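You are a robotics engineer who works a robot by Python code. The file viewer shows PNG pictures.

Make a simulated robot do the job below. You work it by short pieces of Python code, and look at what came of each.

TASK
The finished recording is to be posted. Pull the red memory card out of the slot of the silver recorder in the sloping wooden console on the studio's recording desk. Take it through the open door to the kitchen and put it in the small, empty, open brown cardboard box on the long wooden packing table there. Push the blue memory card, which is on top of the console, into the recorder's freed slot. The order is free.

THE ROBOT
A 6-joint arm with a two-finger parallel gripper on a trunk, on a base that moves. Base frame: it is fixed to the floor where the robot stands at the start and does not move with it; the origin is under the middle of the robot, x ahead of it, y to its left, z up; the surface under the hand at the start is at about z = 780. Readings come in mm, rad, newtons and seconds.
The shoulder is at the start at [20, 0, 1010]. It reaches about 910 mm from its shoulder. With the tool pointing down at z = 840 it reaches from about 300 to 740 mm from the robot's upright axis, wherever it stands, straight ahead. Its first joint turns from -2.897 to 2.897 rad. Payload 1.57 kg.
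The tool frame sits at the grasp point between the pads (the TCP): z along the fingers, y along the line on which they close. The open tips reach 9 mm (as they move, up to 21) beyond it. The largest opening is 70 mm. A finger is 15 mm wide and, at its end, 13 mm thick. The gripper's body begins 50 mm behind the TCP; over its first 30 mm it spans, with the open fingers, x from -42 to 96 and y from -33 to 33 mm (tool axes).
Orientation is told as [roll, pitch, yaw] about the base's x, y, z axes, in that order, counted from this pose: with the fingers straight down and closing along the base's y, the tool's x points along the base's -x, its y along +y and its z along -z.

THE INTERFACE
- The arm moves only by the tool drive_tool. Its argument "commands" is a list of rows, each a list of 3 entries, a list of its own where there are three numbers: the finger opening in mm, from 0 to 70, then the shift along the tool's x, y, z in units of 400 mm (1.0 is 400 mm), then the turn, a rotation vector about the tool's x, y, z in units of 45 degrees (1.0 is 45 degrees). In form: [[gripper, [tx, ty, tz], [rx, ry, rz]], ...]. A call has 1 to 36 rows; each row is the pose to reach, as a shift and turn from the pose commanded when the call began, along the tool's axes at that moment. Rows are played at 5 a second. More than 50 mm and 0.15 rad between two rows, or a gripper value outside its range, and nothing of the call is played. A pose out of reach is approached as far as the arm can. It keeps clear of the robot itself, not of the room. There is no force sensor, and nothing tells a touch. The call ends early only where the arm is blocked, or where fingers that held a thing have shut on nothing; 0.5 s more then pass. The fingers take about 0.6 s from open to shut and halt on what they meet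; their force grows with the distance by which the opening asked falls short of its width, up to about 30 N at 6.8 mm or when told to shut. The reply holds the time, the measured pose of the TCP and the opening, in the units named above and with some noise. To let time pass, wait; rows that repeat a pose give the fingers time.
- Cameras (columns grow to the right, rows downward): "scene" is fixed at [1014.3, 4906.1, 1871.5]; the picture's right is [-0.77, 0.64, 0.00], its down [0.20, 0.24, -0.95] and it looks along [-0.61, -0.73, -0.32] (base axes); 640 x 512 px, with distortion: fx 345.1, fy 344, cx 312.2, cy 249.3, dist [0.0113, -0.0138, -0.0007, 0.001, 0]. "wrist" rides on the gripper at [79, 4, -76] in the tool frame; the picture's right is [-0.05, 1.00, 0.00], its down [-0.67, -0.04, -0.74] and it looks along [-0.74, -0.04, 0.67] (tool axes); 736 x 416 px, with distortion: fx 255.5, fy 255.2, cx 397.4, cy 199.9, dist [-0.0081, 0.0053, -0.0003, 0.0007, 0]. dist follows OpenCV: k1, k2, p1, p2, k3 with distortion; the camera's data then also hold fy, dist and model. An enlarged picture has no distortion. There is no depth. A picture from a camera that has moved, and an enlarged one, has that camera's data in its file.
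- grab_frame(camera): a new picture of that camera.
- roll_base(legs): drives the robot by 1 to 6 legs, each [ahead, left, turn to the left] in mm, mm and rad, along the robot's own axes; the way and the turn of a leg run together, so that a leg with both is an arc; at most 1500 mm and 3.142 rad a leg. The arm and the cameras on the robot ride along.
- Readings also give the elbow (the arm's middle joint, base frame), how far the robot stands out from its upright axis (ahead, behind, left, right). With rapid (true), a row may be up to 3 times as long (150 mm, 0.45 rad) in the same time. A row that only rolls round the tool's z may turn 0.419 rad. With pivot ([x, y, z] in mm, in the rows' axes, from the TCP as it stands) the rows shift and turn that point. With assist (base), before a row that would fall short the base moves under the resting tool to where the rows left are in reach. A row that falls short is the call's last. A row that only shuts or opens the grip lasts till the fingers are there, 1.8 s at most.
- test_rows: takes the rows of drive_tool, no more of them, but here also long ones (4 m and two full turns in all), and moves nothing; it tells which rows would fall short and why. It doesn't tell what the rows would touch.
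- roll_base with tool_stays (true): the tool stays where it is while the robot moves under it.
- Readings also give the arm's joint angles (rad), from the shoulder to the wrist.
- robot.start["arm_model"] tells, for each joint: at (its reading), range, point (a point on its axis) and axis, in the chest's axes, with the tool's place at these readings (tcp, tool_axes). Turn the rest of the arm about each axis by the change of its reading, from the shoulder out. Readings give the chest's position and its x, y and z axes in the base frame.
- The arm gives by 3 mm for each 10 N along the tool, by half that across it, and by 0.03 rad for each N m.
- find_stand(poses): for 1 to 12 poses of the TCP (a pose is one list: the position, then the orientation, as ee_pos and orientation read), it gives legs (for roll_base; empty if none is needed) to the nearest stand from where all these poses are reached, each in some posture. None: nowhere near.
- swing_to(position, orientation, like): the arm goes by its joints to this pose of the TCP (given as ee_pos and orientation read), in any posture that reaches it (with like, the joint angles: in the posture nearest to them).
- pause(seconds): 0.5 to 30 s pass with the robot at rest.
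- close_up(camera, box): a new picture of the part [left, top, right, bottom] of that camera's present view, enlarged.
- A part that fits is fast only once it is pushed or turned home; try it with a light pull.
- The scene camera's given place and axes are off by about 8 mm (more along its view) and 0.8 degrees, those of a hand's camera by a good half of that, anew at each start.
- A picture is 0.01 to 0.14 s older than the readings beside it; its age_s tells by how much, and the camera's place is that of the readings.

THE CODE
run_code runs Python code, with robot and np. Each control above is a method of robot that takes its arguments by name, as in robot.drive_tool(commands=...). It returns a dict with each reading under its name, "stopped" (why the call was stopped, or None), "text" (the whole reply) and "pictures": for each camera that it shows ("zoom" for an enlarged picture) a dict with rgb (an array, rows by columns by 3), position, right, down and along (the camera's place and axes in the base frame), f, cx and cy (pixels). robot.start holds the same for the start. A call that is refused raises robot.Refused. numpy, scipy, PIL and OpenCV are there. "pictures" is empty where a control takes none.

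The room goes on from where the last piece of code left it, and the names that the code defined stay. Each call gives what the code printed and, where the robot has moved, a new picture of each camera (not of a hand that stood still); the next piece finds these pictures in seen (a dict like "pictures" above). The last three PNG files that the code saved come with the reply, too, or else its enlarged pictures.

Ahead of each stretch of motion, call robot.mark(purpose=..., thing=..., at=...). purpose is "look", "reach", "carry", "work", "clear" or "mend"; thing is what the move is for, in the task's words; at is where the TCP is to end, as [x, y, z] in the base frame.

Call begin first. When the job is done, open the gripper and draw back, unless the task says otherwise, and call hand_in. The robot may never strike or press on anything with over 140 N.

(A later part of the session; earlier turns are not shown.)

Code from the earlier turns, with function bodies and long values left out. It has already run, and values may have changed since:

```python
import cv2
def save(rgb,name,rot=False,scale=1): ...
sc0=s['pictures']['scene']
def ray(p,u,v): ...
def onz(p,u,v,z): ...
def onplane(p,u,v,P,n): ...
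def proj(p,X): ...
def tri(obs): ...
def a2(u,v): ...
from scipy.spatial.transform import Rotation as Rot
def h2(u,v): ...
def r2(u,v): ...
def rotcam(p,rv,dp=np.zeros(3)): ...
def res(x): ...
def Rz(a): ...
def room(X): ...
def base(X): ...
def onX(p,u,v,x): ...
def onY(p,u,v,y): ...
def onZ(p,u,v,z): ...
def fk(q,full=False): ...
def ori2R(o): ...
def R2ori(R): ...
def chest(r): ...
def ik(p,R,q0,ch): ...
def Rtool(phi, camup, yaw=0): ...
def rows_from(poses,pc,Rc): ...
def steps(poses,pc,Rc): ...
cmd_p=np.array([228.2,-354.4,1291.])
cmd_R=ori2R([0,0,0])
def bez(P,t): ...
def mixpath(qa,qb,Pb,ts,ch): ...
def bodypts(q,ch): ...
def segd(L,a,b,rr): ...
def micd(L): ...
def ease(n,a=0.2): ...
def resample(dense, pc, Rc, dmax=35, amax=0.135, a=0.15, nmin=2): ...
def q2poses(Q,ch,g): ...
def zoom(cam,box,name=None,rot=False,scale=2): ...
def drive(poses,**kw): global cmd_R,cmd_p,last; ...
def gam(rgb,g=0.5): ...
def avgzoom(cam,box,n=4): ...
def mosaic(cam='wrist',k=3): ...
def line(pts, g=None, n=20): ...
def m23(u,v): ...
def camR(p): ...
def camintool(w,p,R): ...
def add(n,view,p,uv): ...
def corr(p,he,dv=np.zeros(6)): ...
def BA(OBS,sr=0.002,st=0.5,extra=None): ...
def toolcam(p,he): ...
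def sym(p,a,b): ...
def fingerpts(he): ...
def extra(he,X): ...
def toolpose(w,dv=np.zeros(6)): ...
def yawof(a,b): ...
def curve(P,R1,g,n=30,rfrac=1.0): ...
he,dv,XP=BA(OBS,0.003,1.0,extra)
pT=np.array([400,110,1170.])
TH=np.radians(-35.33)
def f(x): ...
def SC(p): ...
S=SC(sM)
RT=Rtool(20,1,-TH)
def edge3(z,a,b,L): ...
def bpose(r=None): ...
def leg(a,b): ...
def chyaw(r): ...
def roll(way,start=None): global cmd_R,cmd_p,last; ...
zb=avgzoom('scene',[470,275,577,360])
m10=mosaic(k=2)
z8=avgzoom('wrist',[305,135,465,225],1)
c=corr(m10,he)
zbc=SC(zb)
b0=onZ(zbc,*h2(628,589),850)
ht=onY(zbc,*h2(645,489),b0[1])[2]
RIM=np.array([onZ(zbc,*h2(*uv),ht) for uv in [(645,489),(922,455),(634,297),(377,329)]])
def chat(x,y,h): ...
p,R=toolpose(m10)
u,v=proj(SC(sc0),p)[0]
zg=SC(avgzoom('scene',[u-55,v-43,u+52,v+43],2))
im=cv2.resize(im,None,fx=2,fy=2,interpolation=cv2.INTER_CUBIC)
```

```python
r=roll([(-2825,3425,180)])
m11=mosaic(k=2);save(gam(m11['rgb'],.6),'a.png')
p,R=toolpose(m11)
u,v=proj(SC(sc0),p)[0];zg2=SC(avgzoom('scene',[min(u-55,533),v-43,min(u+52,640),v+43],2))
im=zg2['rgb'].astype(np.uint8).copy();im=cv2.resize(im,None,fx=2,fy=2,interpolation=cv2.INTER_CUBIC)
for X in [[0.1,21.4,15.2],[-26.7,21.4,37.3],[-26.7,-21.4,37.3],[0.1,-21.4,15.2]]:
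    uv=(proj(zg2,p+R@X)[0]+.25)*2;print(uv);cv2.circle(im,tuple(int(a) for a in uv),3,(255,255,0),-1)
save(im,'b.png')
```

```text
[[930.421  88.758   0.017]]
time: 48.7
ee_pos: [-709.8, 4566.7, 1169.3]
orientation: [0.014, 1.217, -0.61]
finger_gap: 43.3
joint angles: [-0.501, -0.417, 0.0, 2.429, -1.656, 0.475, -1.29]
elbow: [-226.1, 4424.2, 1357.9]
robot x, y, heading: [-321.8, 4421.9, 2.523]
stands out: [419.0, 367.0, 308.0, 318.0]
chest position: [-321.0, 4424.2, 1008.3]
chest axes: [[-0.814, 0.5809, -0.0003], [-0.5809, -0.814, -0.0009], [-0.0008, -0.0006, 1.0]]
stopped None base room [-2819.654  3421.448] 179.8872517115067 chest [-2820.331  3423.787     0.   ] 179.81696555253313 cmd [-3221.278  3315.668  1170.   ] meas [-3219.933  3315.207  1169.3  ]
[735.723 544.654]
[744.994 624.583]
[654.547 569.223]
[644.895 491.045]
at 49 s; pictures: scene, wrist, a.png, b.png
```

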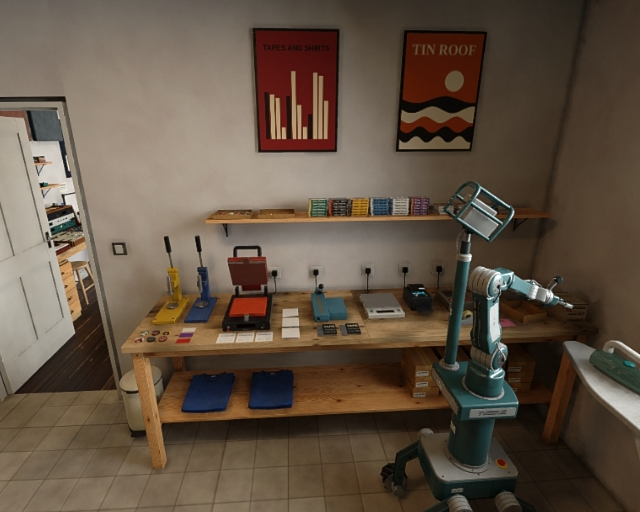

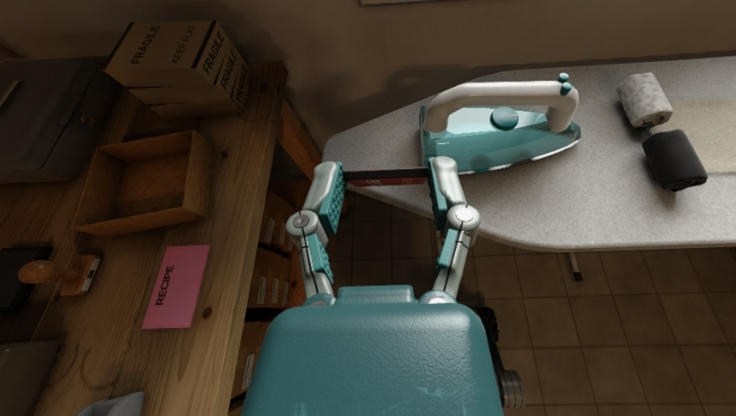

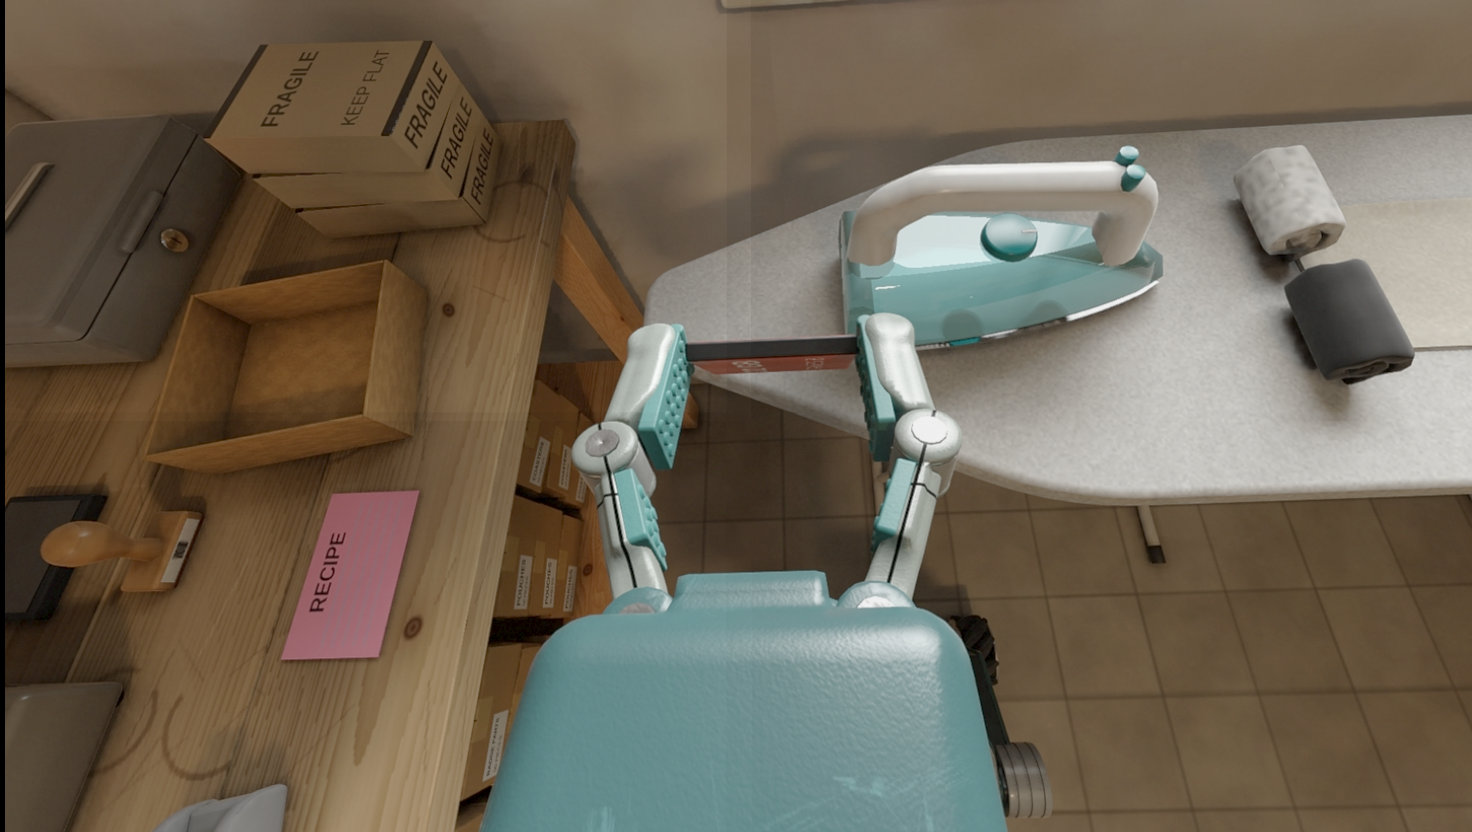

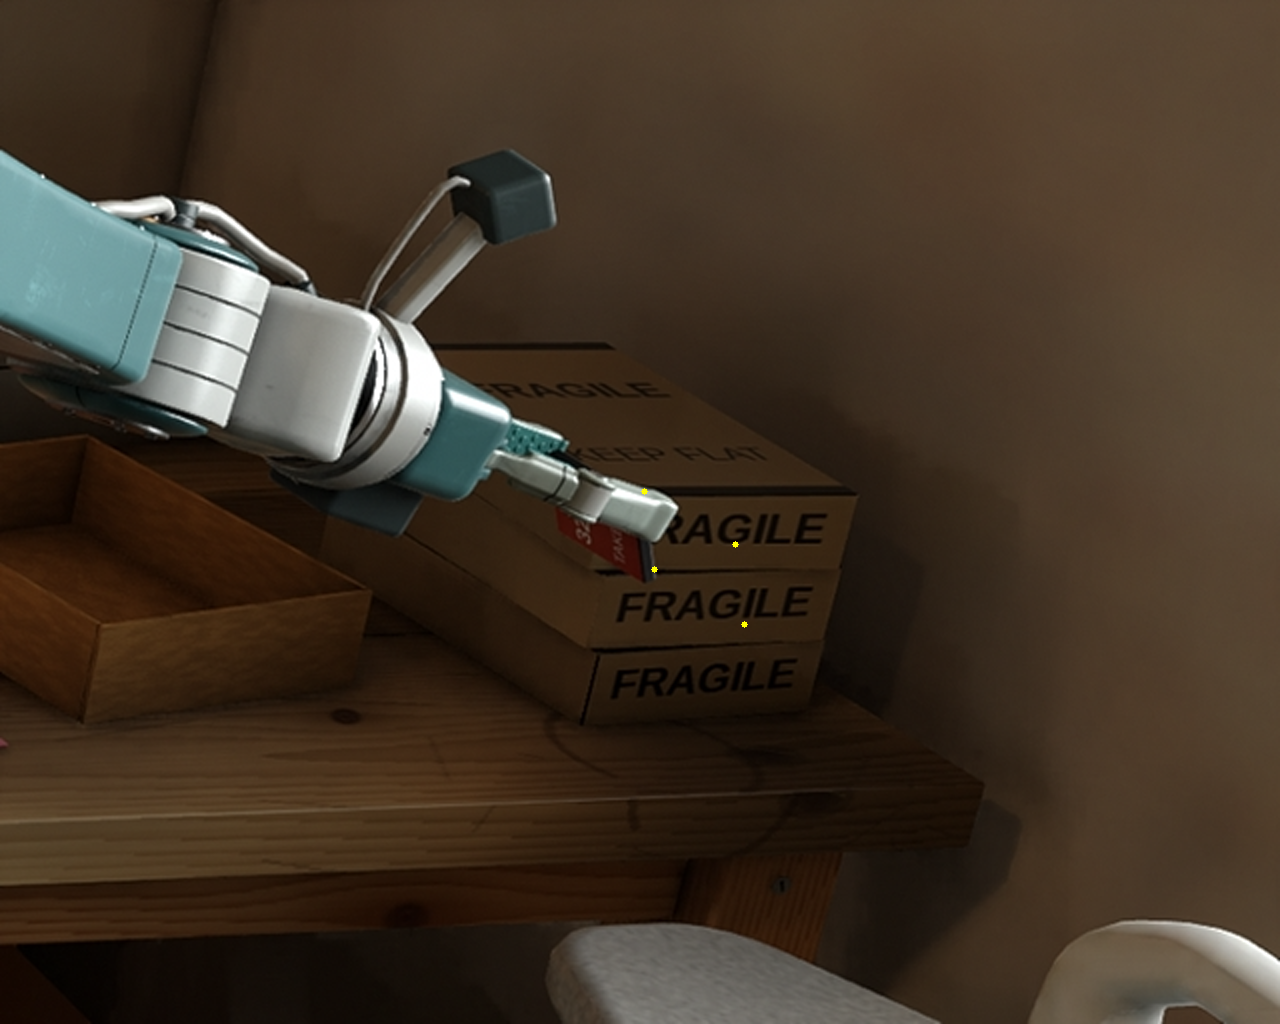

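```python
c11=corr(m11,he)
rimuv=[(362,415),(386,260),(191,295),(145,458)]
RW=np.array([onZ(c11,*uv,903.5) for uv in rimuv]);print(RW,RW.mean(0),RW-RIM)
print('bottom',onZ(c11,413,436,850),onZ(c11,429,290,850),onZ(c11,218,474,850),'stack',onZ(c11,487,224,850),onZ(c11,385,135,976),onZ(c11,206,139,976),'cash',onZ(c11,152,360,850),'stamp',onZ(c11,160,550,865))
ch=chest(last);qn=np.array(last['joint angles'])
def resync():
    global cmd_p,cmd_R
    w=robot.grab_frame(camera='wrist')['pictures']['wrist'];p,R=toolpose(w);Rm=ori2R(last['orientation'])
    print('resync',room(cmd_p),room(p),room(last['ee_pos']),Rot.from_matrix(cmd_R.T@R).as_rotvec(),Rot.from_matrix(cmd_R.T@Rm).as_rotvec())
resync()
BC=RW.mean(0)
for ph,yw in [(50,190),(55,190),(55,200)]:
    RB=Rtool(ph,1,np.radians(yw));low=np.array([-27.,0,37.3])
    pB=base([BC[0]-5,BC[1]+8,853])-RB@low
    for dz in (0,130):
        q,e=ik(pB+[0,0,dz],RB,[-.8,1,0,1,-.8,.5,-2.2],ch);print(ph,yw,dz,room(pB),q.round(2),e.round(1),room(ch[1]@fk(q,True)[2][4]+ch[0]))
```

```text
[[-3328.913  2960.294   903.5  ]
 [-3483.015  2937.653   903.5  ]
 [-3454.931  2762.189   903.5  ]
 [-3299.752  2790.283   903.5  ]] [-3391.653  2862.605   903.5  ] [[-4.35  36.969 -0.057]
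 [-4.176 36.796 -0.057]
 [-3.873 34.57  -0.057]
 [-3.373 36.901 -0.057]]
bottom [-3328.11  2962.58   850.  ] [-3486.221  2938.886   850.   ] [-3299.628  2790.481   850.   ] stack [-3568.059  2983.185   850.   ] [-3553.585  2975.698   976.   ] [-3561.518  2815.736   976.   ] cash [-3419.512  2673.896   850.   ] stamp [-3232.486  2785.302   865.   ]
resync [-3221.278  3315.668  1170.   ] [-3220.215  3315.9    1170.677] [-3219.933  3315.207  1169.3  ] [-0.005 -0.005 -0.002] [-0.005 -0.005 -0.003]
50 190 0 [-3393.41   2871.177   898.929] [-0.89  1.09  0.    0.86 -0.67  0.74 -2.03] 0.0 [-3272.507  2892.491  1045.388]
50 190 130 [-3393.41   2871.177   898.929] [-0.89  1.    0.    0.67 -0.53  0.98 -2.24] 0.0 [-3272.514  2892.485  1175.394]
55 190 0 [-3397.364  2870.479   899.041] [-0.87  1.14  0.    0.73 -0.51  0.85 -2.18] 0.0 [-3289.496  2889.497  1055.649]
55 190 130 [-3397.364  2870.479   899.041] [-0.87  1.11  0.    0.42 -0.41  1.15 -2.36] 0.0 [-3289.502  2889.492  1185.653]
55 200 0 [-3397.332  2870.358   899.041] [-0.85  1.09  0.    0.83 -0.43  0.71 -2.39] 0.0 [-3294.415  2907.822  1055.652]
55 200 130 [-3397.332  2870.358   899.041] [-0.85  1.02  0.    0.61 -0.33  0.99 -2.53] 0.0 [-3294.42   2907.817  1185.655]
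at 49 s; pictures: none, as the robot has not moved
```

```python
RB=Rtool(55,1,np.radians(200));pB=base([BC[0]-8,BC[1]+4,853])-RB@low
robot.mark(purpose='carry',thing='red memory card',at=[float(x) for x in pB])
pH=pB+[0,0,95]
poses=resample(curve([cmd_p+base([-40,-200,0]),pH+base([10,20,110]),pH],RB,38),cmd_p,cmd_R,dmax=40,amax=.1,a=0.3);print(len(poses))
t=robot.test_rows(commands=rows_from(poses,cmd_p,cmd_R))['text'];print(t)
if t.startswith('every'):
    r=drive(poses)
    m12=mosaic(k=2);save(gam(m12['rgb'],.6),'a.png')
    z8=avgzoom('wrist',[305,135,465,225],1);save(gam(z8['rgb'],.55),'b.png')
    zb3=avgzoom('scene',[470,265,577,350],2);save(gam(zb3['rgb'],.6),'c.png',scale=2)
```

```text
18
every row is in reach
time: 53.3
ee_pos: [-1114.1, 4305.6, 992.7]
orientation: [0.008, 0.606, -0.269]
finger_gap: 43.3
joint angles: [-0.852, 1.025, 0.0, 0.686, -0.358, 0.916, -2.494]
elbow: [-658.8, 4361.8, 1167.4]
joints allow a turn about the tool's z of: [5.411, -0.524]
robot x, y, heading: [-321.8, 4421.9, 2.523]
stands out: [617.0, 367.0, 595.0, 318.0]
chest position: [-322.8, 4422.9, 1007.9]
chest axes: [[-0.814, 0.5808, -0.0014], [-0.5808, -0.814, -0.0029], [-0.0028, -0.0015, 1.0]]
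stopped None room cmd [-3400.332  2866.358   994.041] meas [-3398.785  2868.392   992.7  ] rot err [-0.009 -0.005  0.001]
at 53 s; pictures: scene, wrist, a.png, b.png, c.png
```

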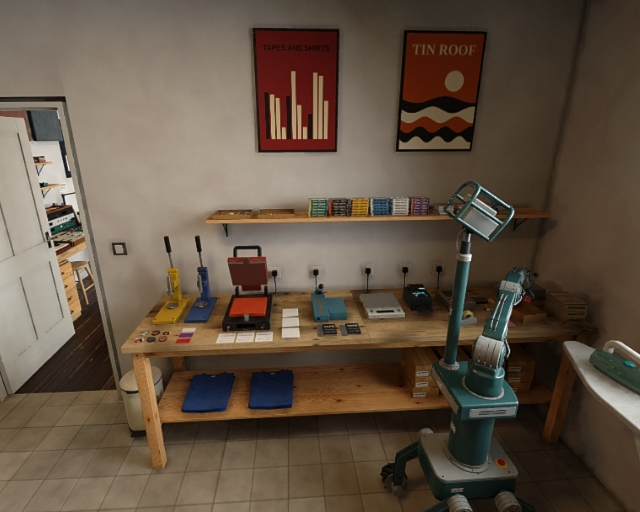

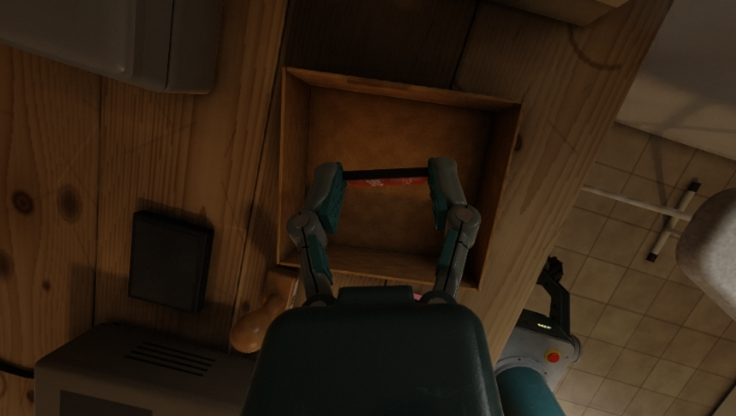

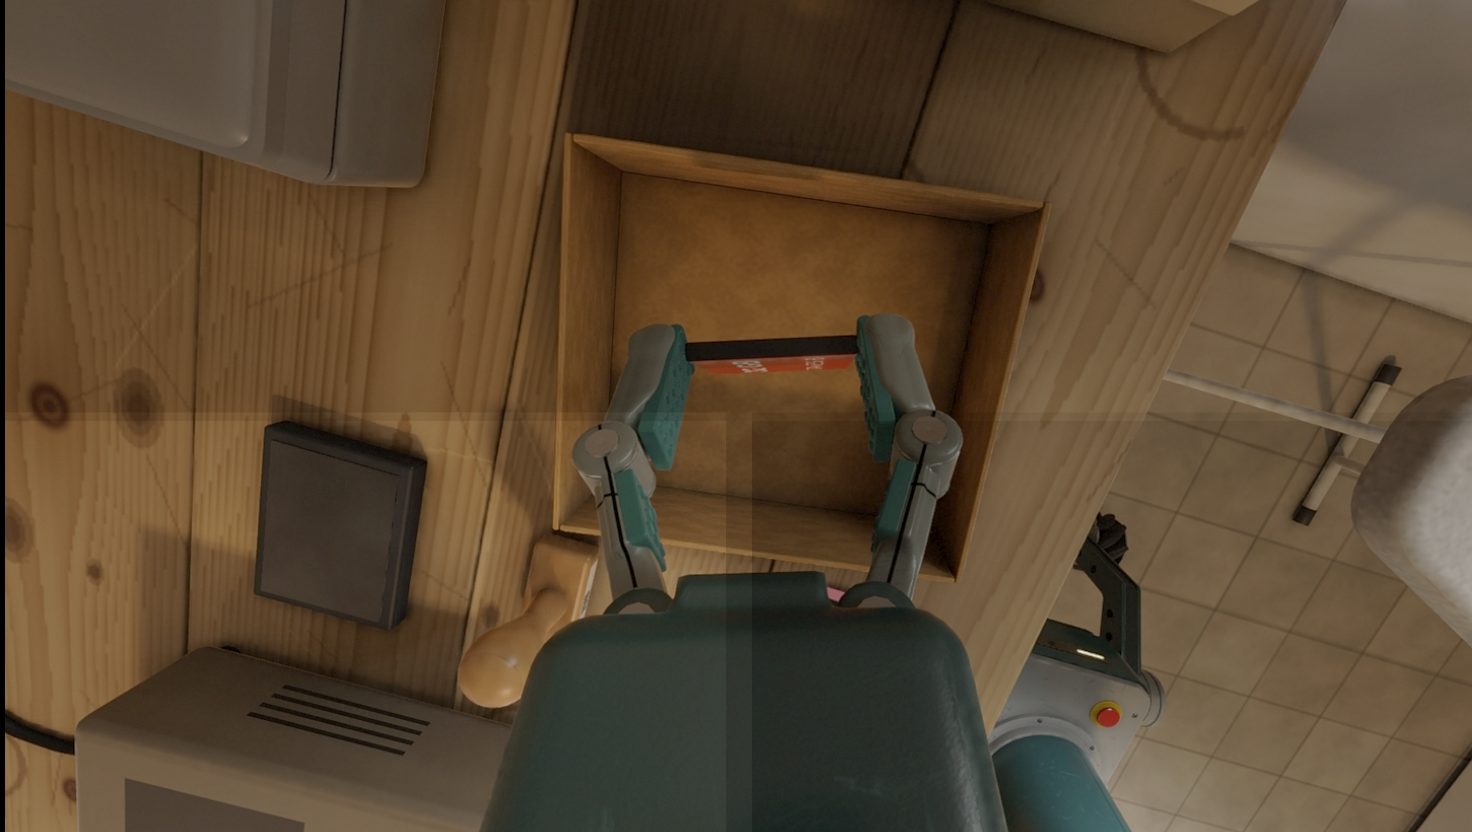

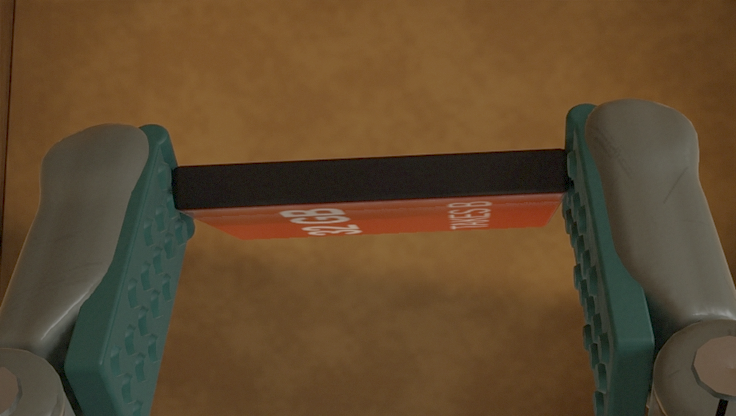

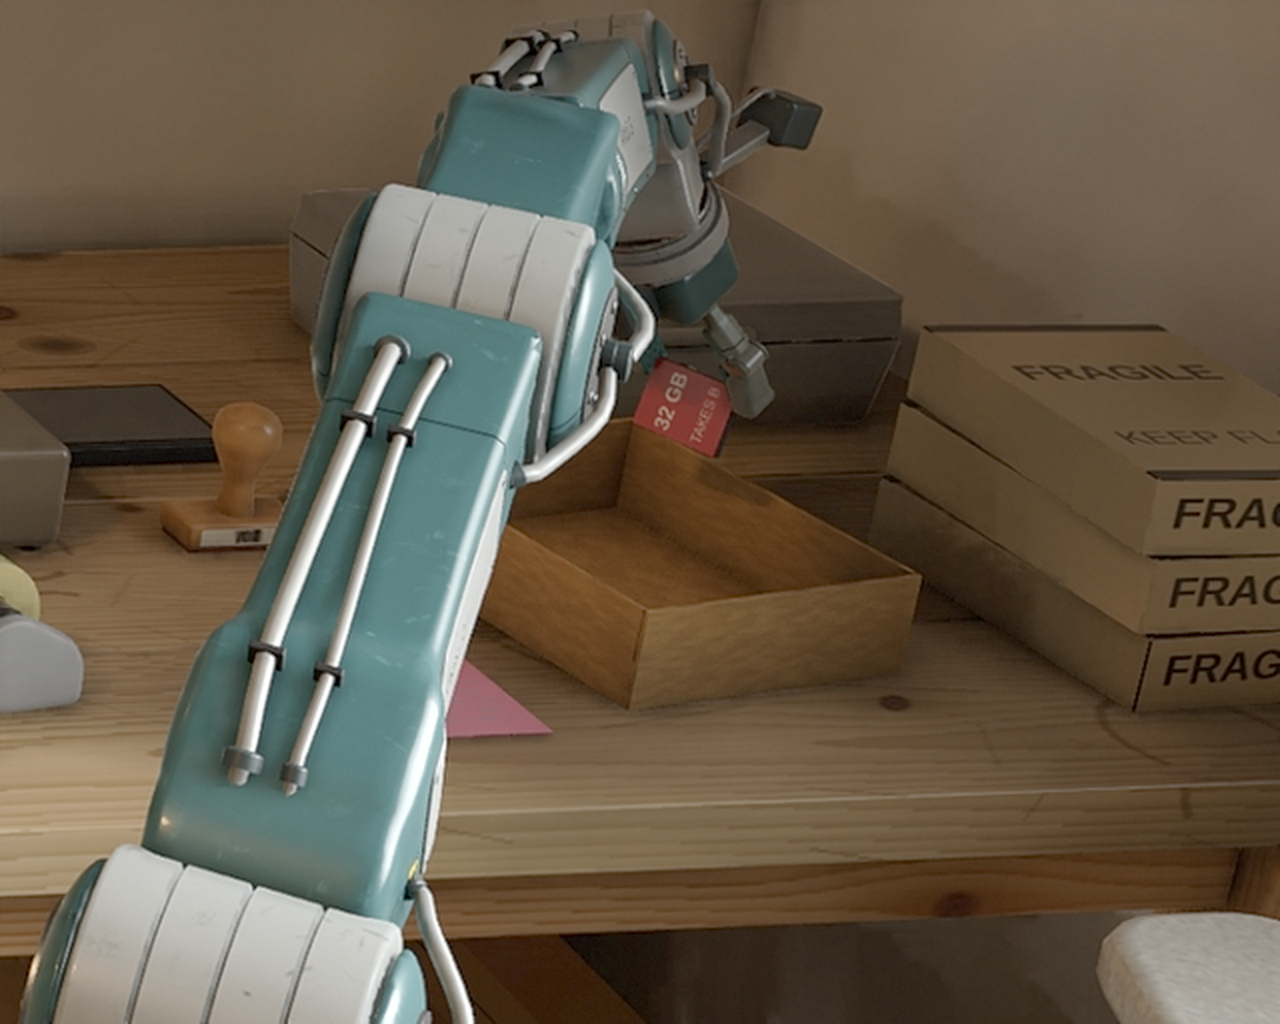

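```python
c12=corr(m12,he)
for a,b in zip(rimuv,[(956,582),(1049,202),(567,132),(553,530)]):
    X,e=tri([(c11,*a),(c12,*b)]);print(room(X),e)
X,e=tri([(c11,250,324),(c12,622,171)]);print('floor corner',room(X),e)
X,e=tri([(c11,487,224),(c12,1168,53)]);print('stack',room(X),e)
X,e=tri([(c11,72,544),(c12,494,672)]);print('stamp',room(X),e)
p,R=toolpose(m12);print(room(p),room(p+R@[-28.1,0,35.5]),room(p+R@[-25.2,0,39]))
```

```text
[-3325.334  2967.491   911.258] [0.513 0.513]
[-3477.487  2944.133   909.76 ] [0.328 0.328]
[-3449.341  2773.107   910.842] [0.145 0.145]
[-3296.855  2798.238   910.501] [1.456 1.456]
floor corner [-3447.061  2776.575   862.495] [0.741 0.741]
stack [-3561.416  2988.531   856.585] [0.458 0.458]
stamp [-3230.58   2790.415   922.448] [0.919 0.919]
[-3399.337  2868.69    992.712] [-3396.565  2869.904   947.538] [-3400.685  2868.438   946.3  ]
at 53 s; pictures: none, as the robot has not moved
```

```python
pB=cmd_p+[0,0,-88]
poses=resample(line([(38,pB,cmd_R)]),cmd_p,cmd_R,dmax=17,a=0.45);print([round(p[1][2],1) for p in poses])
r=drive(poses)
m13=mosaic(k=2);save(gam(m13['rgb'],.6),'a.png')
z8=avgzoom('wrist',[305,135,465,225],2);save(gam(z8['rgb'],.55),'b.png')
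zb3=avgzoom('scene',[470,265,577,350],2);save(gam(zb3['rgb'],.6),'c.png',scale=2)
```

```text
[np.float64(989.3), np.float64(980.1), np.float64(966.3), np.float64(950.0), np.float64(933.7), np.float64(919.9), np.float64(910.7), np.float64(906.0)]
time: 55.0
ee_pos: [-1115.3, 4306.7, 906.5]
orientation: [0.005, 0.607, -0.27]
finger_gap: 43.3
joint angles: [-0.852, 1.082, 0.0, 0.815, -0.426, 0.742, -2.395]
elbow: [-664.8, 4358.0, 1145.7]
joints allow a turn about the tool's z of: [5.411, -0.524]
robot x, y, heading: [-321.8, 4421.8, 2.523]
stands out: [617.0, 367.0, 595.0, 318.0]
chest position: [-322.8, 4422.9, 1007.9]
chest axes: [[-0.814, 0.5808, -0.0013], [-0.5808, -0.814, -0.0028], [-0.0027, -0.0015, 1.0]]
stopped None room cmd [-3400.332  2866.358   906.041] meas [-3400.4    2868.595   906.5  ] rot err [-0.006 -0.004  0.002]
at 55 s; pictures: scene, wrist, a.png, b.png, c.png
```

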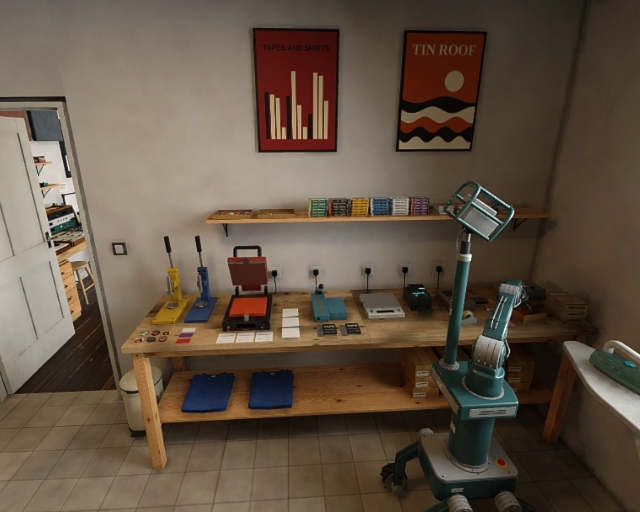

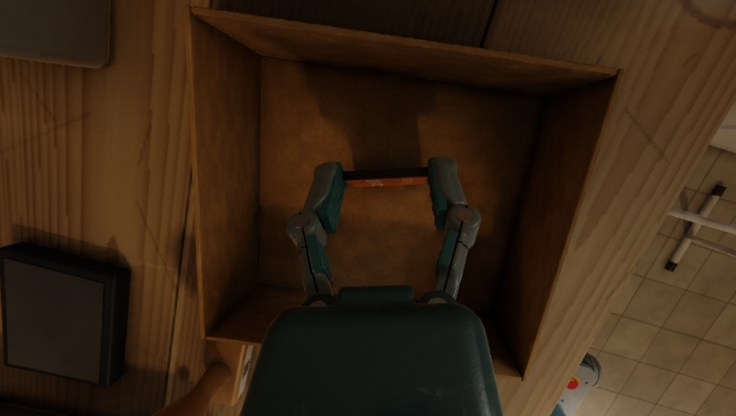

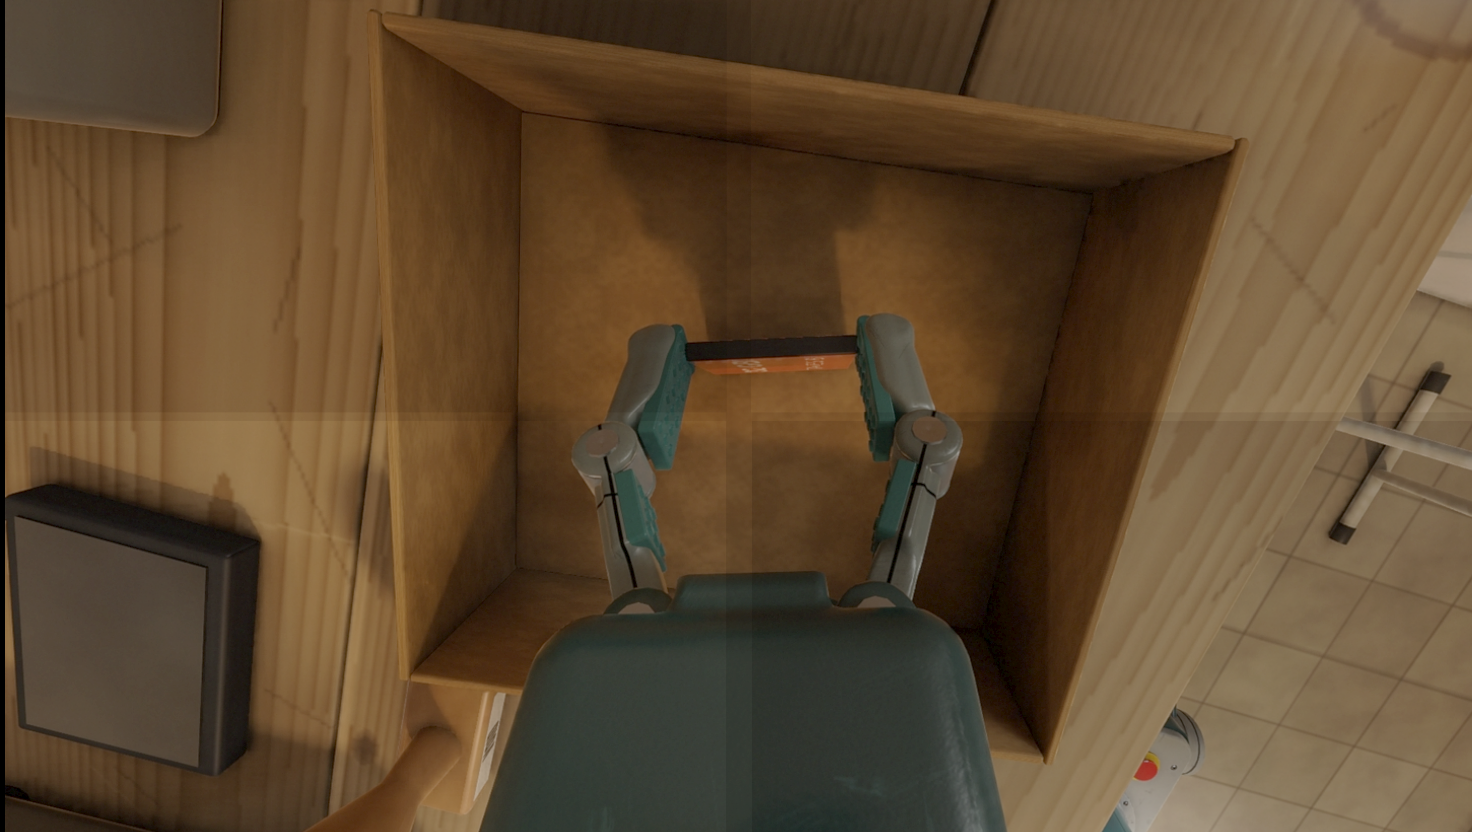

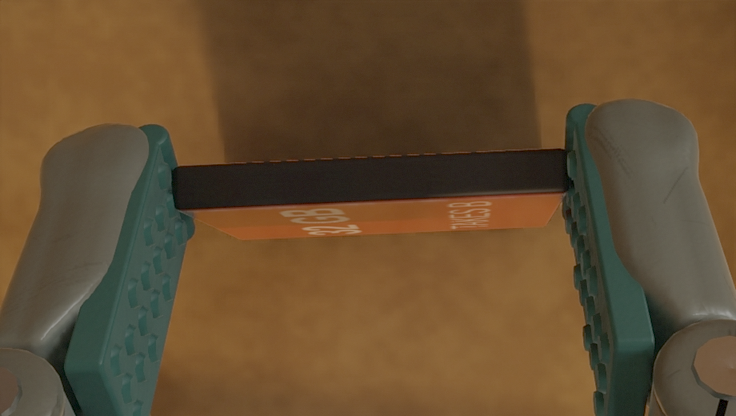

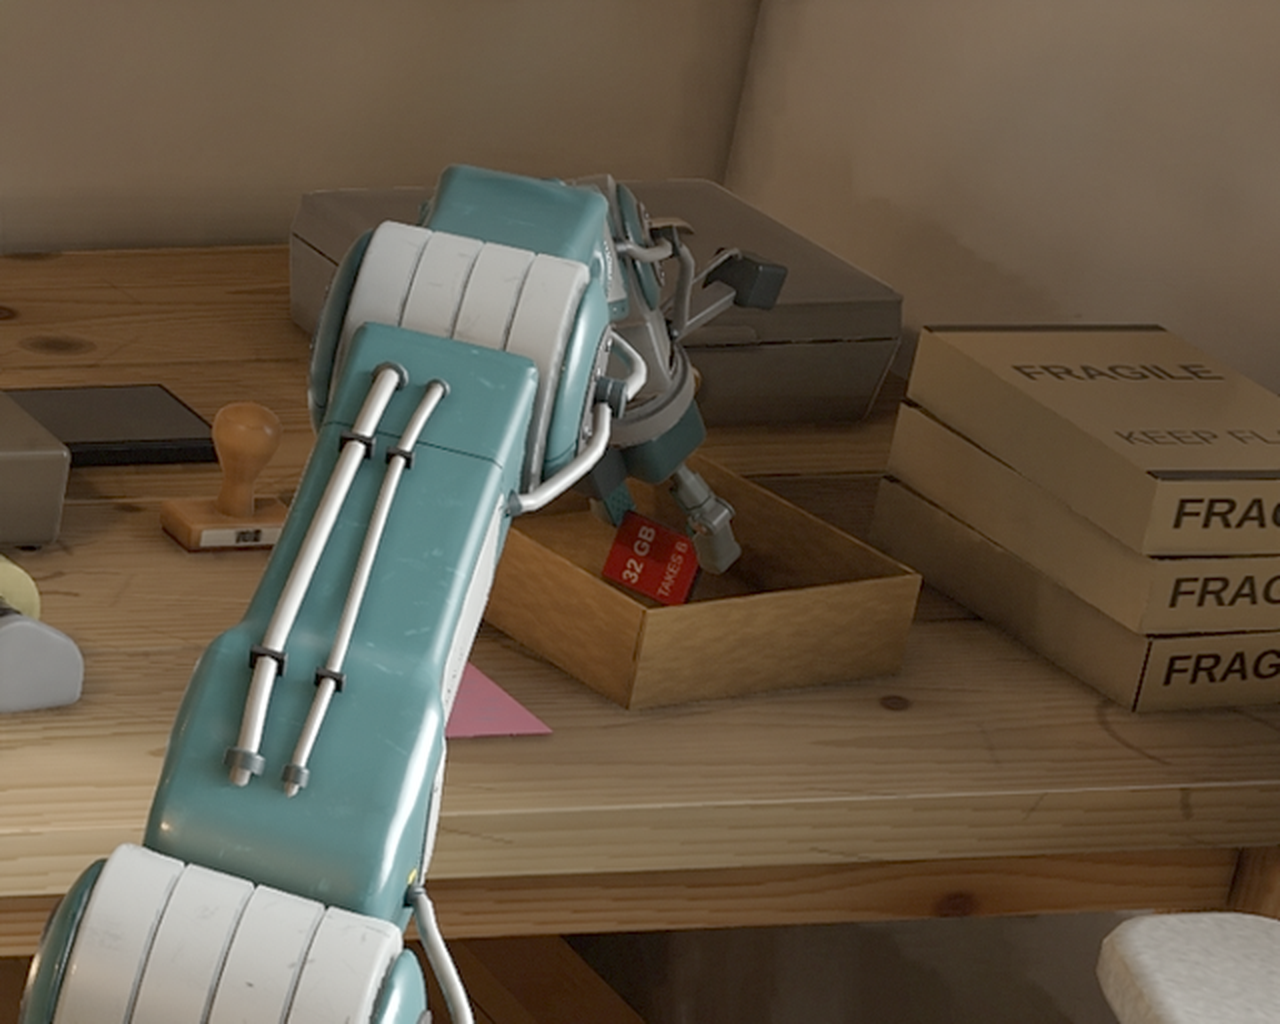

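```python
c13=corr(m13,he)
for a,b,d in [((250,324),(622,171),(523,111)),(None,(990,224),(1093,194)),((386,260),(1049,202),(1248,139)),((191,295),(567,132),(369,10)),((145,458),(553,530),(400,680)),((362,415),(956,582),(1051,765))]:
    X,e=tri([(c12,*b),(c13,*d)]);print(room(X),e)
    if a: X,e=tri([(c11,*a),(c12,*b),(c13,*d)]);print('   3:',room(X),e)
p,R=toolpose(m13);print(room(p),room(p+R@[-28.1,0,35.5]),room(p+R@[-25.2,0,39]))
```

```text
[-3447.373  2774.353   857.395] [0.521 0.521]
   3: [-3447.083  2776.886   862.503] [0.575 0.947 0.488]
[-3474.068  2941.438   859.215] [0.277 0.277]
[-3478.005  2944.706   907.431] [0.277 0.277]
   3: [-3477.603  2943.851   909.306] [0.504 0.431 0.479]
[-3449.626  2772.266   909.191] [0.216 0.216]
   3: [-3449.422  2773.192   910.685] [0.132 0.295 0.344]
[-3291.804  2794.461   904.624] [0.586 0.586]
   3: [-3297.032  2797.459   909.72 ] [1.327 1.788 0.789]
[-3322.582  2970.084   906.265] [0.43 0.43]
   3: [-3325.644  2967.247   910.561] [0.343 1.024 0.845]
[-3399.728  2868.097   906.923] [-3397.125  2869.221   861.736] [-3401.251  2867.756   860.516]
at 55 s; pictures: none, as the robot has not moved
```

```python
pB=cmd_p+[0,0,-3]
r=drive([(38,pB,cmd_R)])
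pU=pB+base([8,12,100])
robot.mark(purpose='clear',thing='red memory card',at=[float(x) for x in pU])
poses=[(52,pB,cmd_R),(52,pB,cmd_R)]+resample(curve([pB+[0,0,50],pU],cmd_R,52),cmd_p,cmd_R,dmax=26,a=0.4)
r=drive(poses)
m14=mosaic(k=2);save(gam(m14['rgb'],.6),'a.png')
```

```text
time: 55.5
ee_pos: [-1115.1, 4306.5, 906.4]
orientation: [0.003, 0.608, -0.269]
finger_gap: 43.3
joint angles: [-0.852, 1.084, 0.0, 0.815, -0.424, 0.74, -2.395]
elbow: [-664.8, 4358.0, 1145.7]
joints allow a turn about the tool's z of: [5.411, -0.524]
robot x, y, heading: [-321.8, 4421.9, 2.523]
stands out: [617.0, 367.0, 595.0, 318.0]
chest position: [-322.6, 4421.7, 1009.3]
chest axes: [[-0.814, 0.5809, -0.001], [-0.5809, -0.814, -0.0022], [-0.0021, -0.0012, 1.0]]
stopped None room cmd [-3400.332  2866.358   903.041] meas [-3400.121  2868.548   906.4  ] rot err [-0.004 -0.003  0.001]
time: 57.8
ee_pos: [-1102.1, 4310.6, 1002.3]
orientation: [0.002, 0.608, -0.272]
finger_gap: 52.4
joint angles: [-0.848, 0.944, 0.0, 0.817, -0.37, 0.866, -2.473]
elbow: [-641.9, 4365.3, 1193.7]
joints allow a turn about the tool's z of: [5.411, -0.524]
robot x, y, heading: [-321.8, 4421.9, 2.523]
stands out: [609.0, 367.0, 588.0, 318.0]
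chest position: [-323.1, 4421.5, 1009.3]
chest axes: [[-0.814, 0.5808, -0.0013], [-0.5808, -0.814, -0.0028], [-0.0027, -0.0015, 1.0]]
stopped None room cmd [-3392.332  2878.358  1003.041] meas [-3391.886  2879.41   1002.3  ] rot err [-0.005 -0.003  0.004]
at 58 s; pictures: scene, wrist, a.png
```

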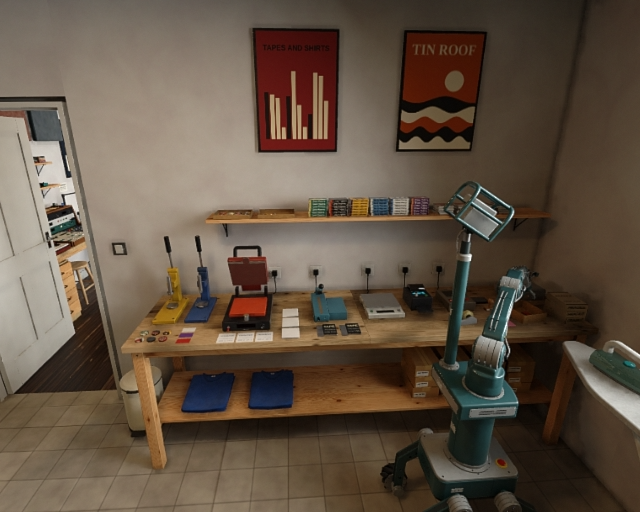

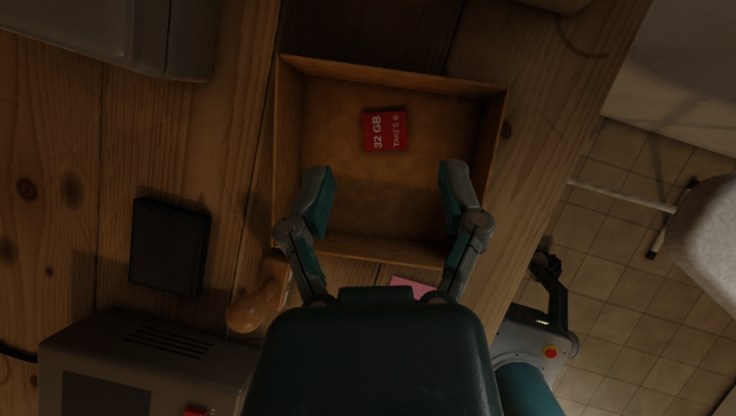

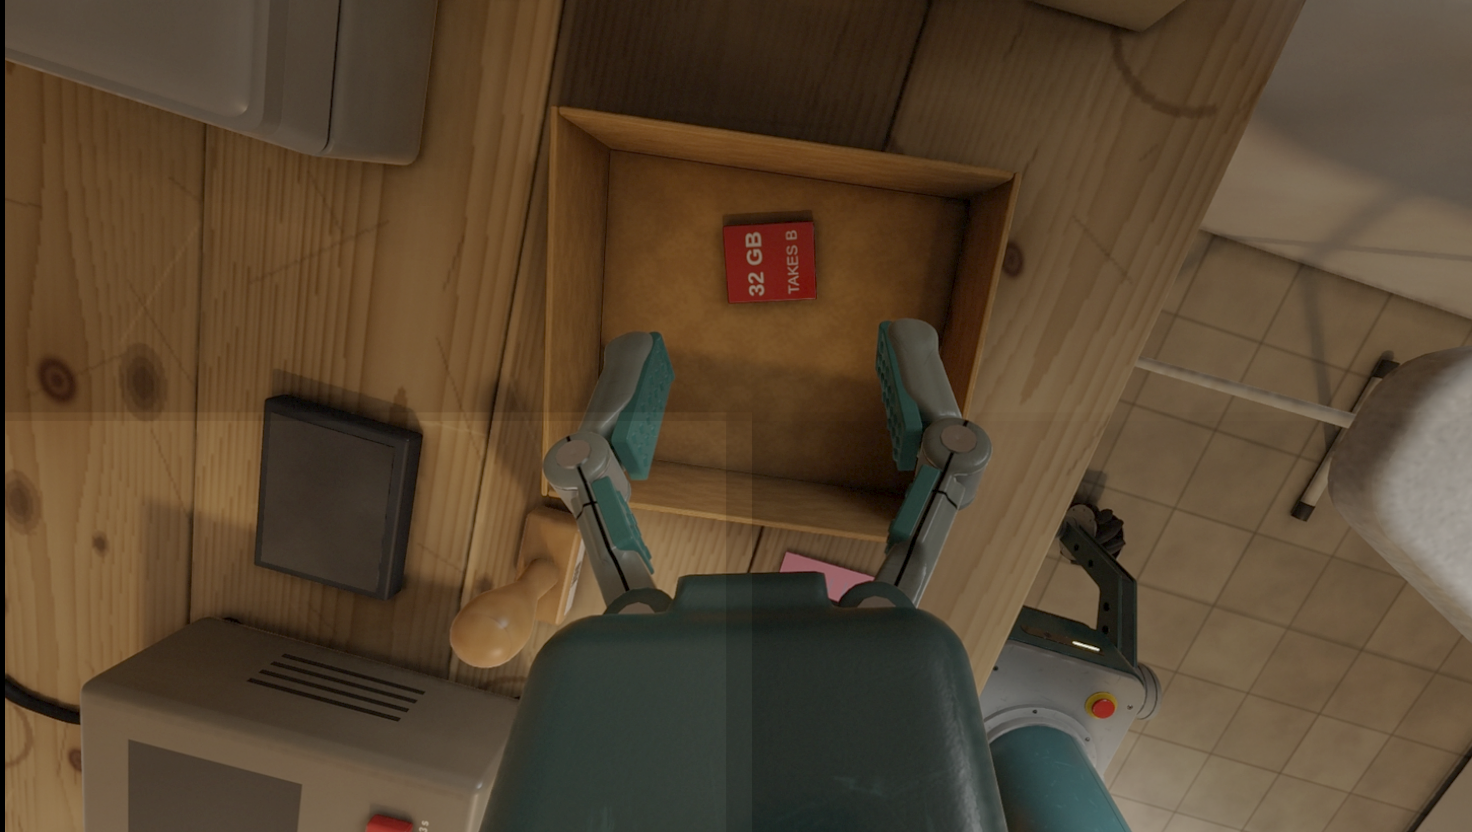

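```python
c0,y0=chyaw(last);pT2=c0+Rz(y0)@pT;RT2=Rz(y0)@RT
robot.mark(purpose='clear',thing='cardboard box',at=[float(x) for x in pT2])
poses=resample(curve([cmd_p+base([10,20,100]),pT2+base([-40,-200,0]),pT2],RT2,52),cmd_p,cmd_R,dmax=46,amax=.12,a=0.2);print(len(poses))
r=drive(poses)
def sweep(a,way):
    out=[];a=np.array(a,float)
    for b in way:
        b=np.array([b[0],b[1],np.radians(b[2])]);v=leg(a,b);c=a.copy()
        for i in range(60):
            c=c+np.r_[Rz(c[2]+v[2]/120)[:2,:2]@v[:2],v[2]]/60;out.append(c)
        a=b
    return np.array(out)
def clear(a,way,obs):
    Sx=sweep(a,way)
    for n,(p,q) in obs.items():
        P=np.linspace(p,q,40);m=1e9
        for c in Sx:
            l=np.abs((P-c[:2])@Rz(c[2])[:2,:2])-[370,325];m=min(m,np.linalg.norm(np.maximum(l,0),axis=1).min())
        print(n,round(m),end='; ')
OB={'table':((-3712,3050),(-1141,3035)),'table end':((-1141,3035),(-1141,2400)),'bin':((-930,2850),(-930,2550)),'rack':((240,2430),(240,2950)),'wall L':((-700,2410),(-1100,2410)),'wall R':((160,2410),(600,2410))}
way=[(-1420,3570,180),(-640,3480,215),(-290,2900,270)]
clear(bpose(),way,OB)
```

```text
14
time: 61.5
ee_pos: [-712.6, 4561.4, 1169.2]
orientation: [0.013, 1.216, -0.608]
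finger_gap: 52.4
joint angles: [-0.522, -0.412, 0.0, 2.428, -1.648, 0.49, -1.29]
elbow: [-227.7, 4425.9, 1358.4]
joints allow a turn about the tool's z of: [4.189, -1.745]
robot x, y, heading: [-321.8, 4421.8, 2.523]
stands out: [416.0, 367.0, 308.0, 318.0]
chest position: [-322.1, 4423.5, 1009.1]
chest axes: [[-0.814, 0.5809, -0.0004], [-0.5809, -0.814, -0.0008], [-0.0008, -0.0005, 1.0]]
stopped None room cmd [-3220.823  3311.616  1170.   ] meas [-3219.153  3309.264  1169.2  ] rot err [-0.002 -0.006 -0.004]
table 0; table end 0; bin 4; rack 205; wall L 147; wall R 173;
at 62 s; pictures: scene, wrist
```

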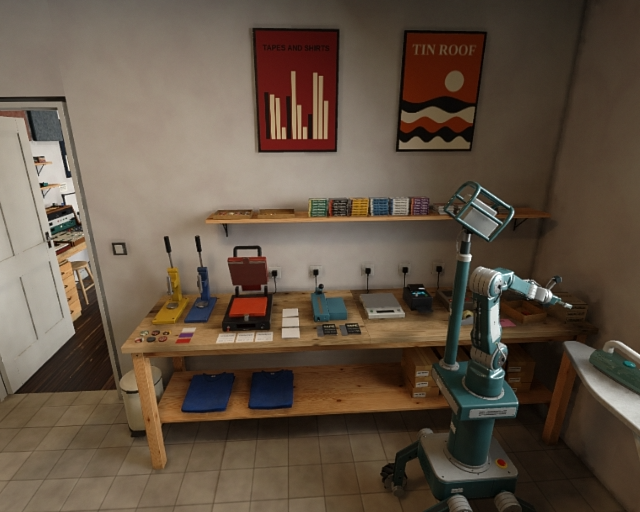

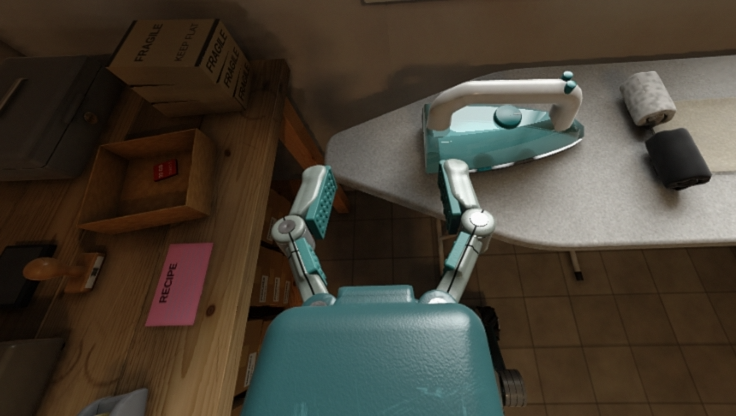

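```python
for way in [[(-1500,3600,180),(-450,3620,215),(-290,3000,270)],[(-1600,3560,180),(-420,3600,180),(-290,3100,270)],[(-1400,3640,180),(-380,3520,235),(-290,2950,270)],[(-1400,3680,180),(-420,3550,235),(-290,2950,270)]]:
    clear(bpose(),way,OB);print()
```

```text
table 53; table end 66; bin 125; rack 205; wall L 236; wall R 253; 
table 53; table end 203; bin 146; rack 205; wall L 331; wall R 344; 
table 0; table end 0; bin 124; rack 205; wall L 190; wall R 211; 
table 14; table end 14; bin 147; rack 205; wall L 190; wall R 211;
at 62 s; pictures: none, as the robot has not moved
```

```python
robot.mark(purpose='reach',thing='blue memory card',at=[float(x) for x in base([712,266,1125])])
r=roll([(-1600,3560,180),(-420,3600,180),(-292,3100,270)])
m15=mosaic(k=2);save(gam(m15['rgb'],.6),'a.png')
```

```text
[[-1219.459  -139.833     0.002]
 [-1180.      -40.        0.   ]
 [  292.168   493.23      1.571]]
time: 77.2
ee_pos: [1419.3, 2307.2, 1170.8]
orientation: [0.011, 1.215, 0.971]
finger_gap: 52.4
joint angles: [-0.515, -0.415, 0.0, 2.428, -1.646, 0.485, -1.295]
elbow: [1553.5, 2794.8, 1358.3]
robot x, y, heading: [1557.2, 2698.1, -2.187]
stands out: [416.0, 369.0, 325.0, 329.0]
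chest position: [1556.0, 2697.6, 1009.0]
chest axes: [[-0.5732, -0.8194, -0.0003], [0.8194, -0.5732, -0.0012], [0.0008, -0.0009, 1.0]]
cut short: leg 3
stopped None base room [-289.852 3101.709] -89.97586979511104 chest [-290.542 3100.608    0.   ] -89.6441833297754 cmd [-175.821 2701.669 1170.   ] meas [-176.304 2703.054 1170.8  ]
at 77 s; pictures: scene, wrist, a.png
```

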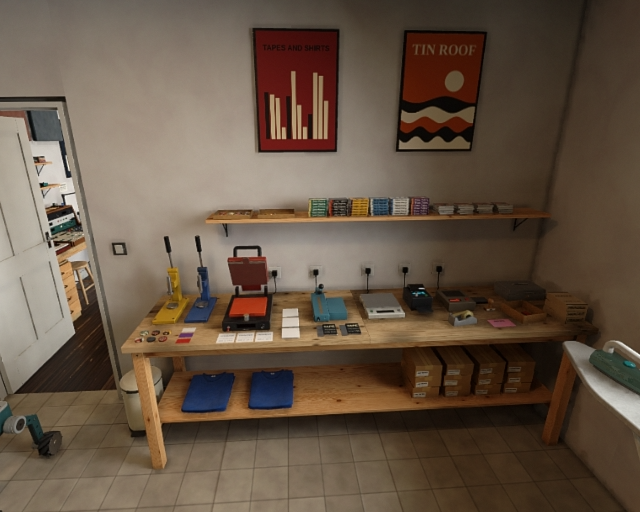

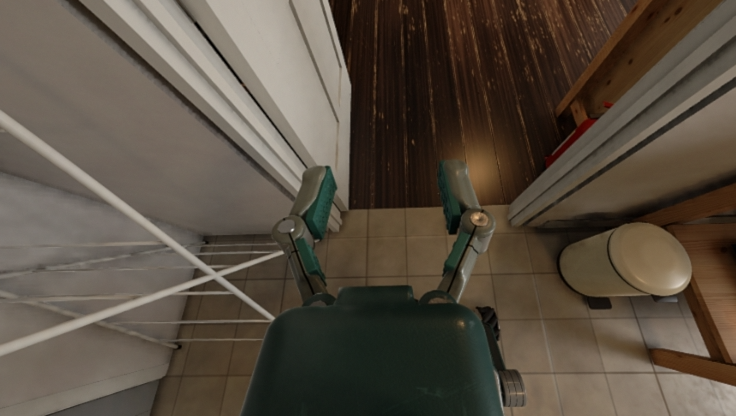

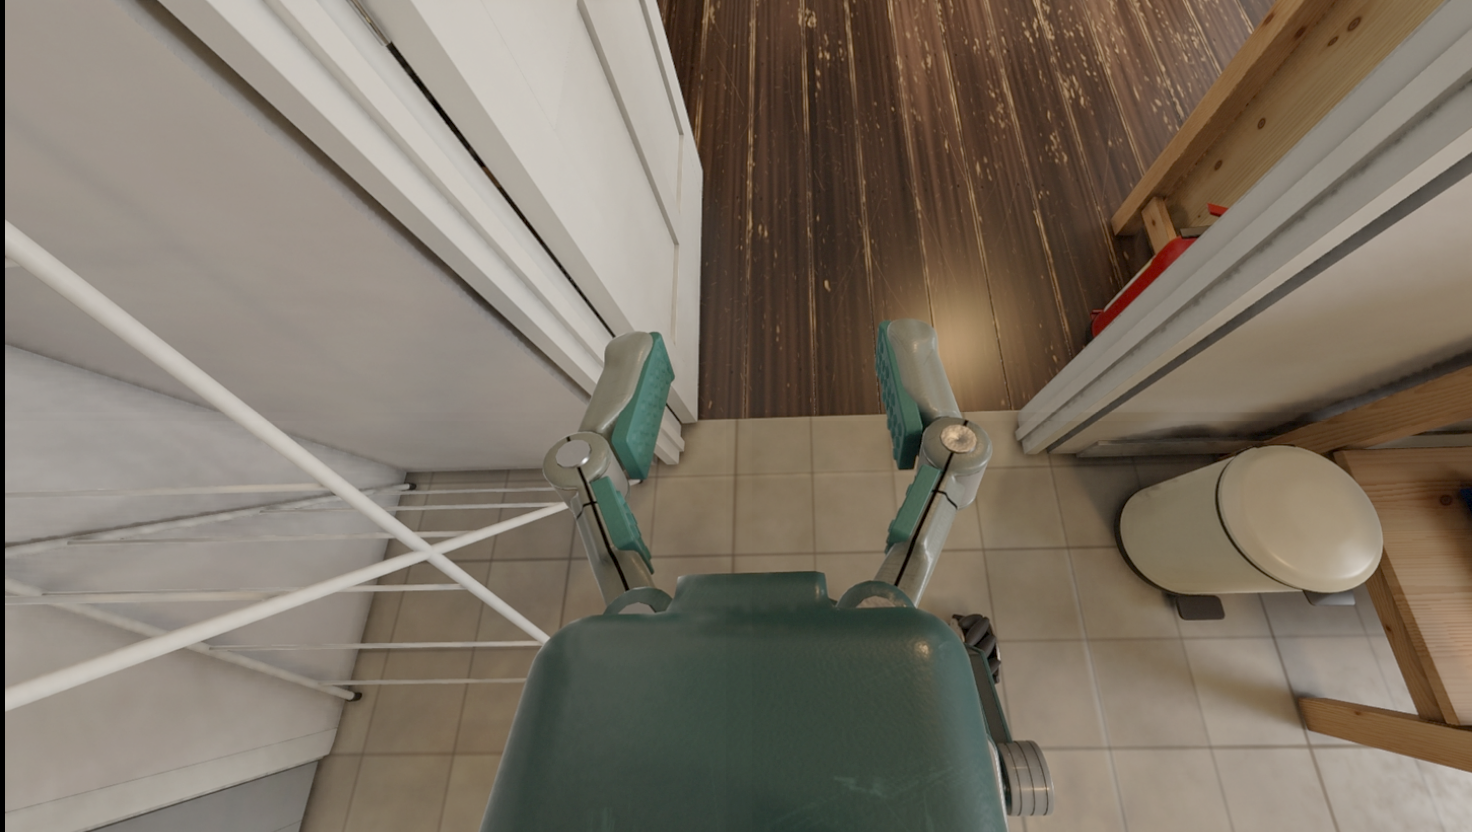

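```python
c=corr(m15,he)
for n,uv,zz in [('hinge',(698,421),8),('leaf end',(703,175),8),('stop hinge side',(685,448),0),('stop other',(1016,439),0),('jamb other',(1018,412),0),('wheel',(1000,665),80),('table leg',(1308,730),0),('bench',(1110,222),0),('thr a',(700,420),0),('thr b',(1017,410),0)]: print(n,onZ(c,*uv,zz))
```

```text
hinge [ 119.412 2292.402    8.   ]
leaf end [ 148.905 1436.59     8.   ]
stop hinge side [ 151.683 2363.589    0.   ]
stop other [-705.024 2364.792    0.   ]
jamb other [-723.024 2291.418    0.   ]
wheel [-555.263 2872.665   80.   ]
table leg [-1189.06   3008.932     0.   ]
bench [-1104.455  1689.275     0.   ]
thr a [ 116.08 2286.86    0.  ]
thr b [-721.431 2285.767    0.   ]
at 77 s; pictures: none, as the robot has not moved
```

```python
r=roll([(-294,2000,270),(-296,900,270)],start=[-290.3,3101,np.radians(270.1)])
m16=mosaic(k=2);save(gam(m16['rgb'],.6),'a.png')
```

```text
[[1100.996   -4.661   -0.002]
 [1100.      -2.       0.   ]]
time: 88.1
ee_pos: [158.0, 513.1, 1169.7]
orientation: [0.013, 1.219, 0.973]
finger_gap: 52.4
joint angles: [-0.52, -0.414, 0.0, 2.426, -1.646, 0.489, -1.293]
elbow: [288.9, 996.5, 1354.0]
robot x, y, heading: [290.2, 906.2, -2.182]
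stands out: [416.0, 370.0, 326.0, 330.0]
chest position: [291.3, 904.8, 1009.9]
chest axes: [[-0.5722, -0.8201, -0.0003], [0.8201, -0.5722, -0.0008], [0.0005, -0.0007, 1.0]]
stopped None base room [-287.286  907.128] -89.68939089754564 chest [-285.579  906.622    0.   ] -89.57424409432733 cmd [-170.371  507.824 1170.   ] meas [-167.816  509.974 1169.7  ]
at 88 s; pictures: scene, wrist, a.png
```

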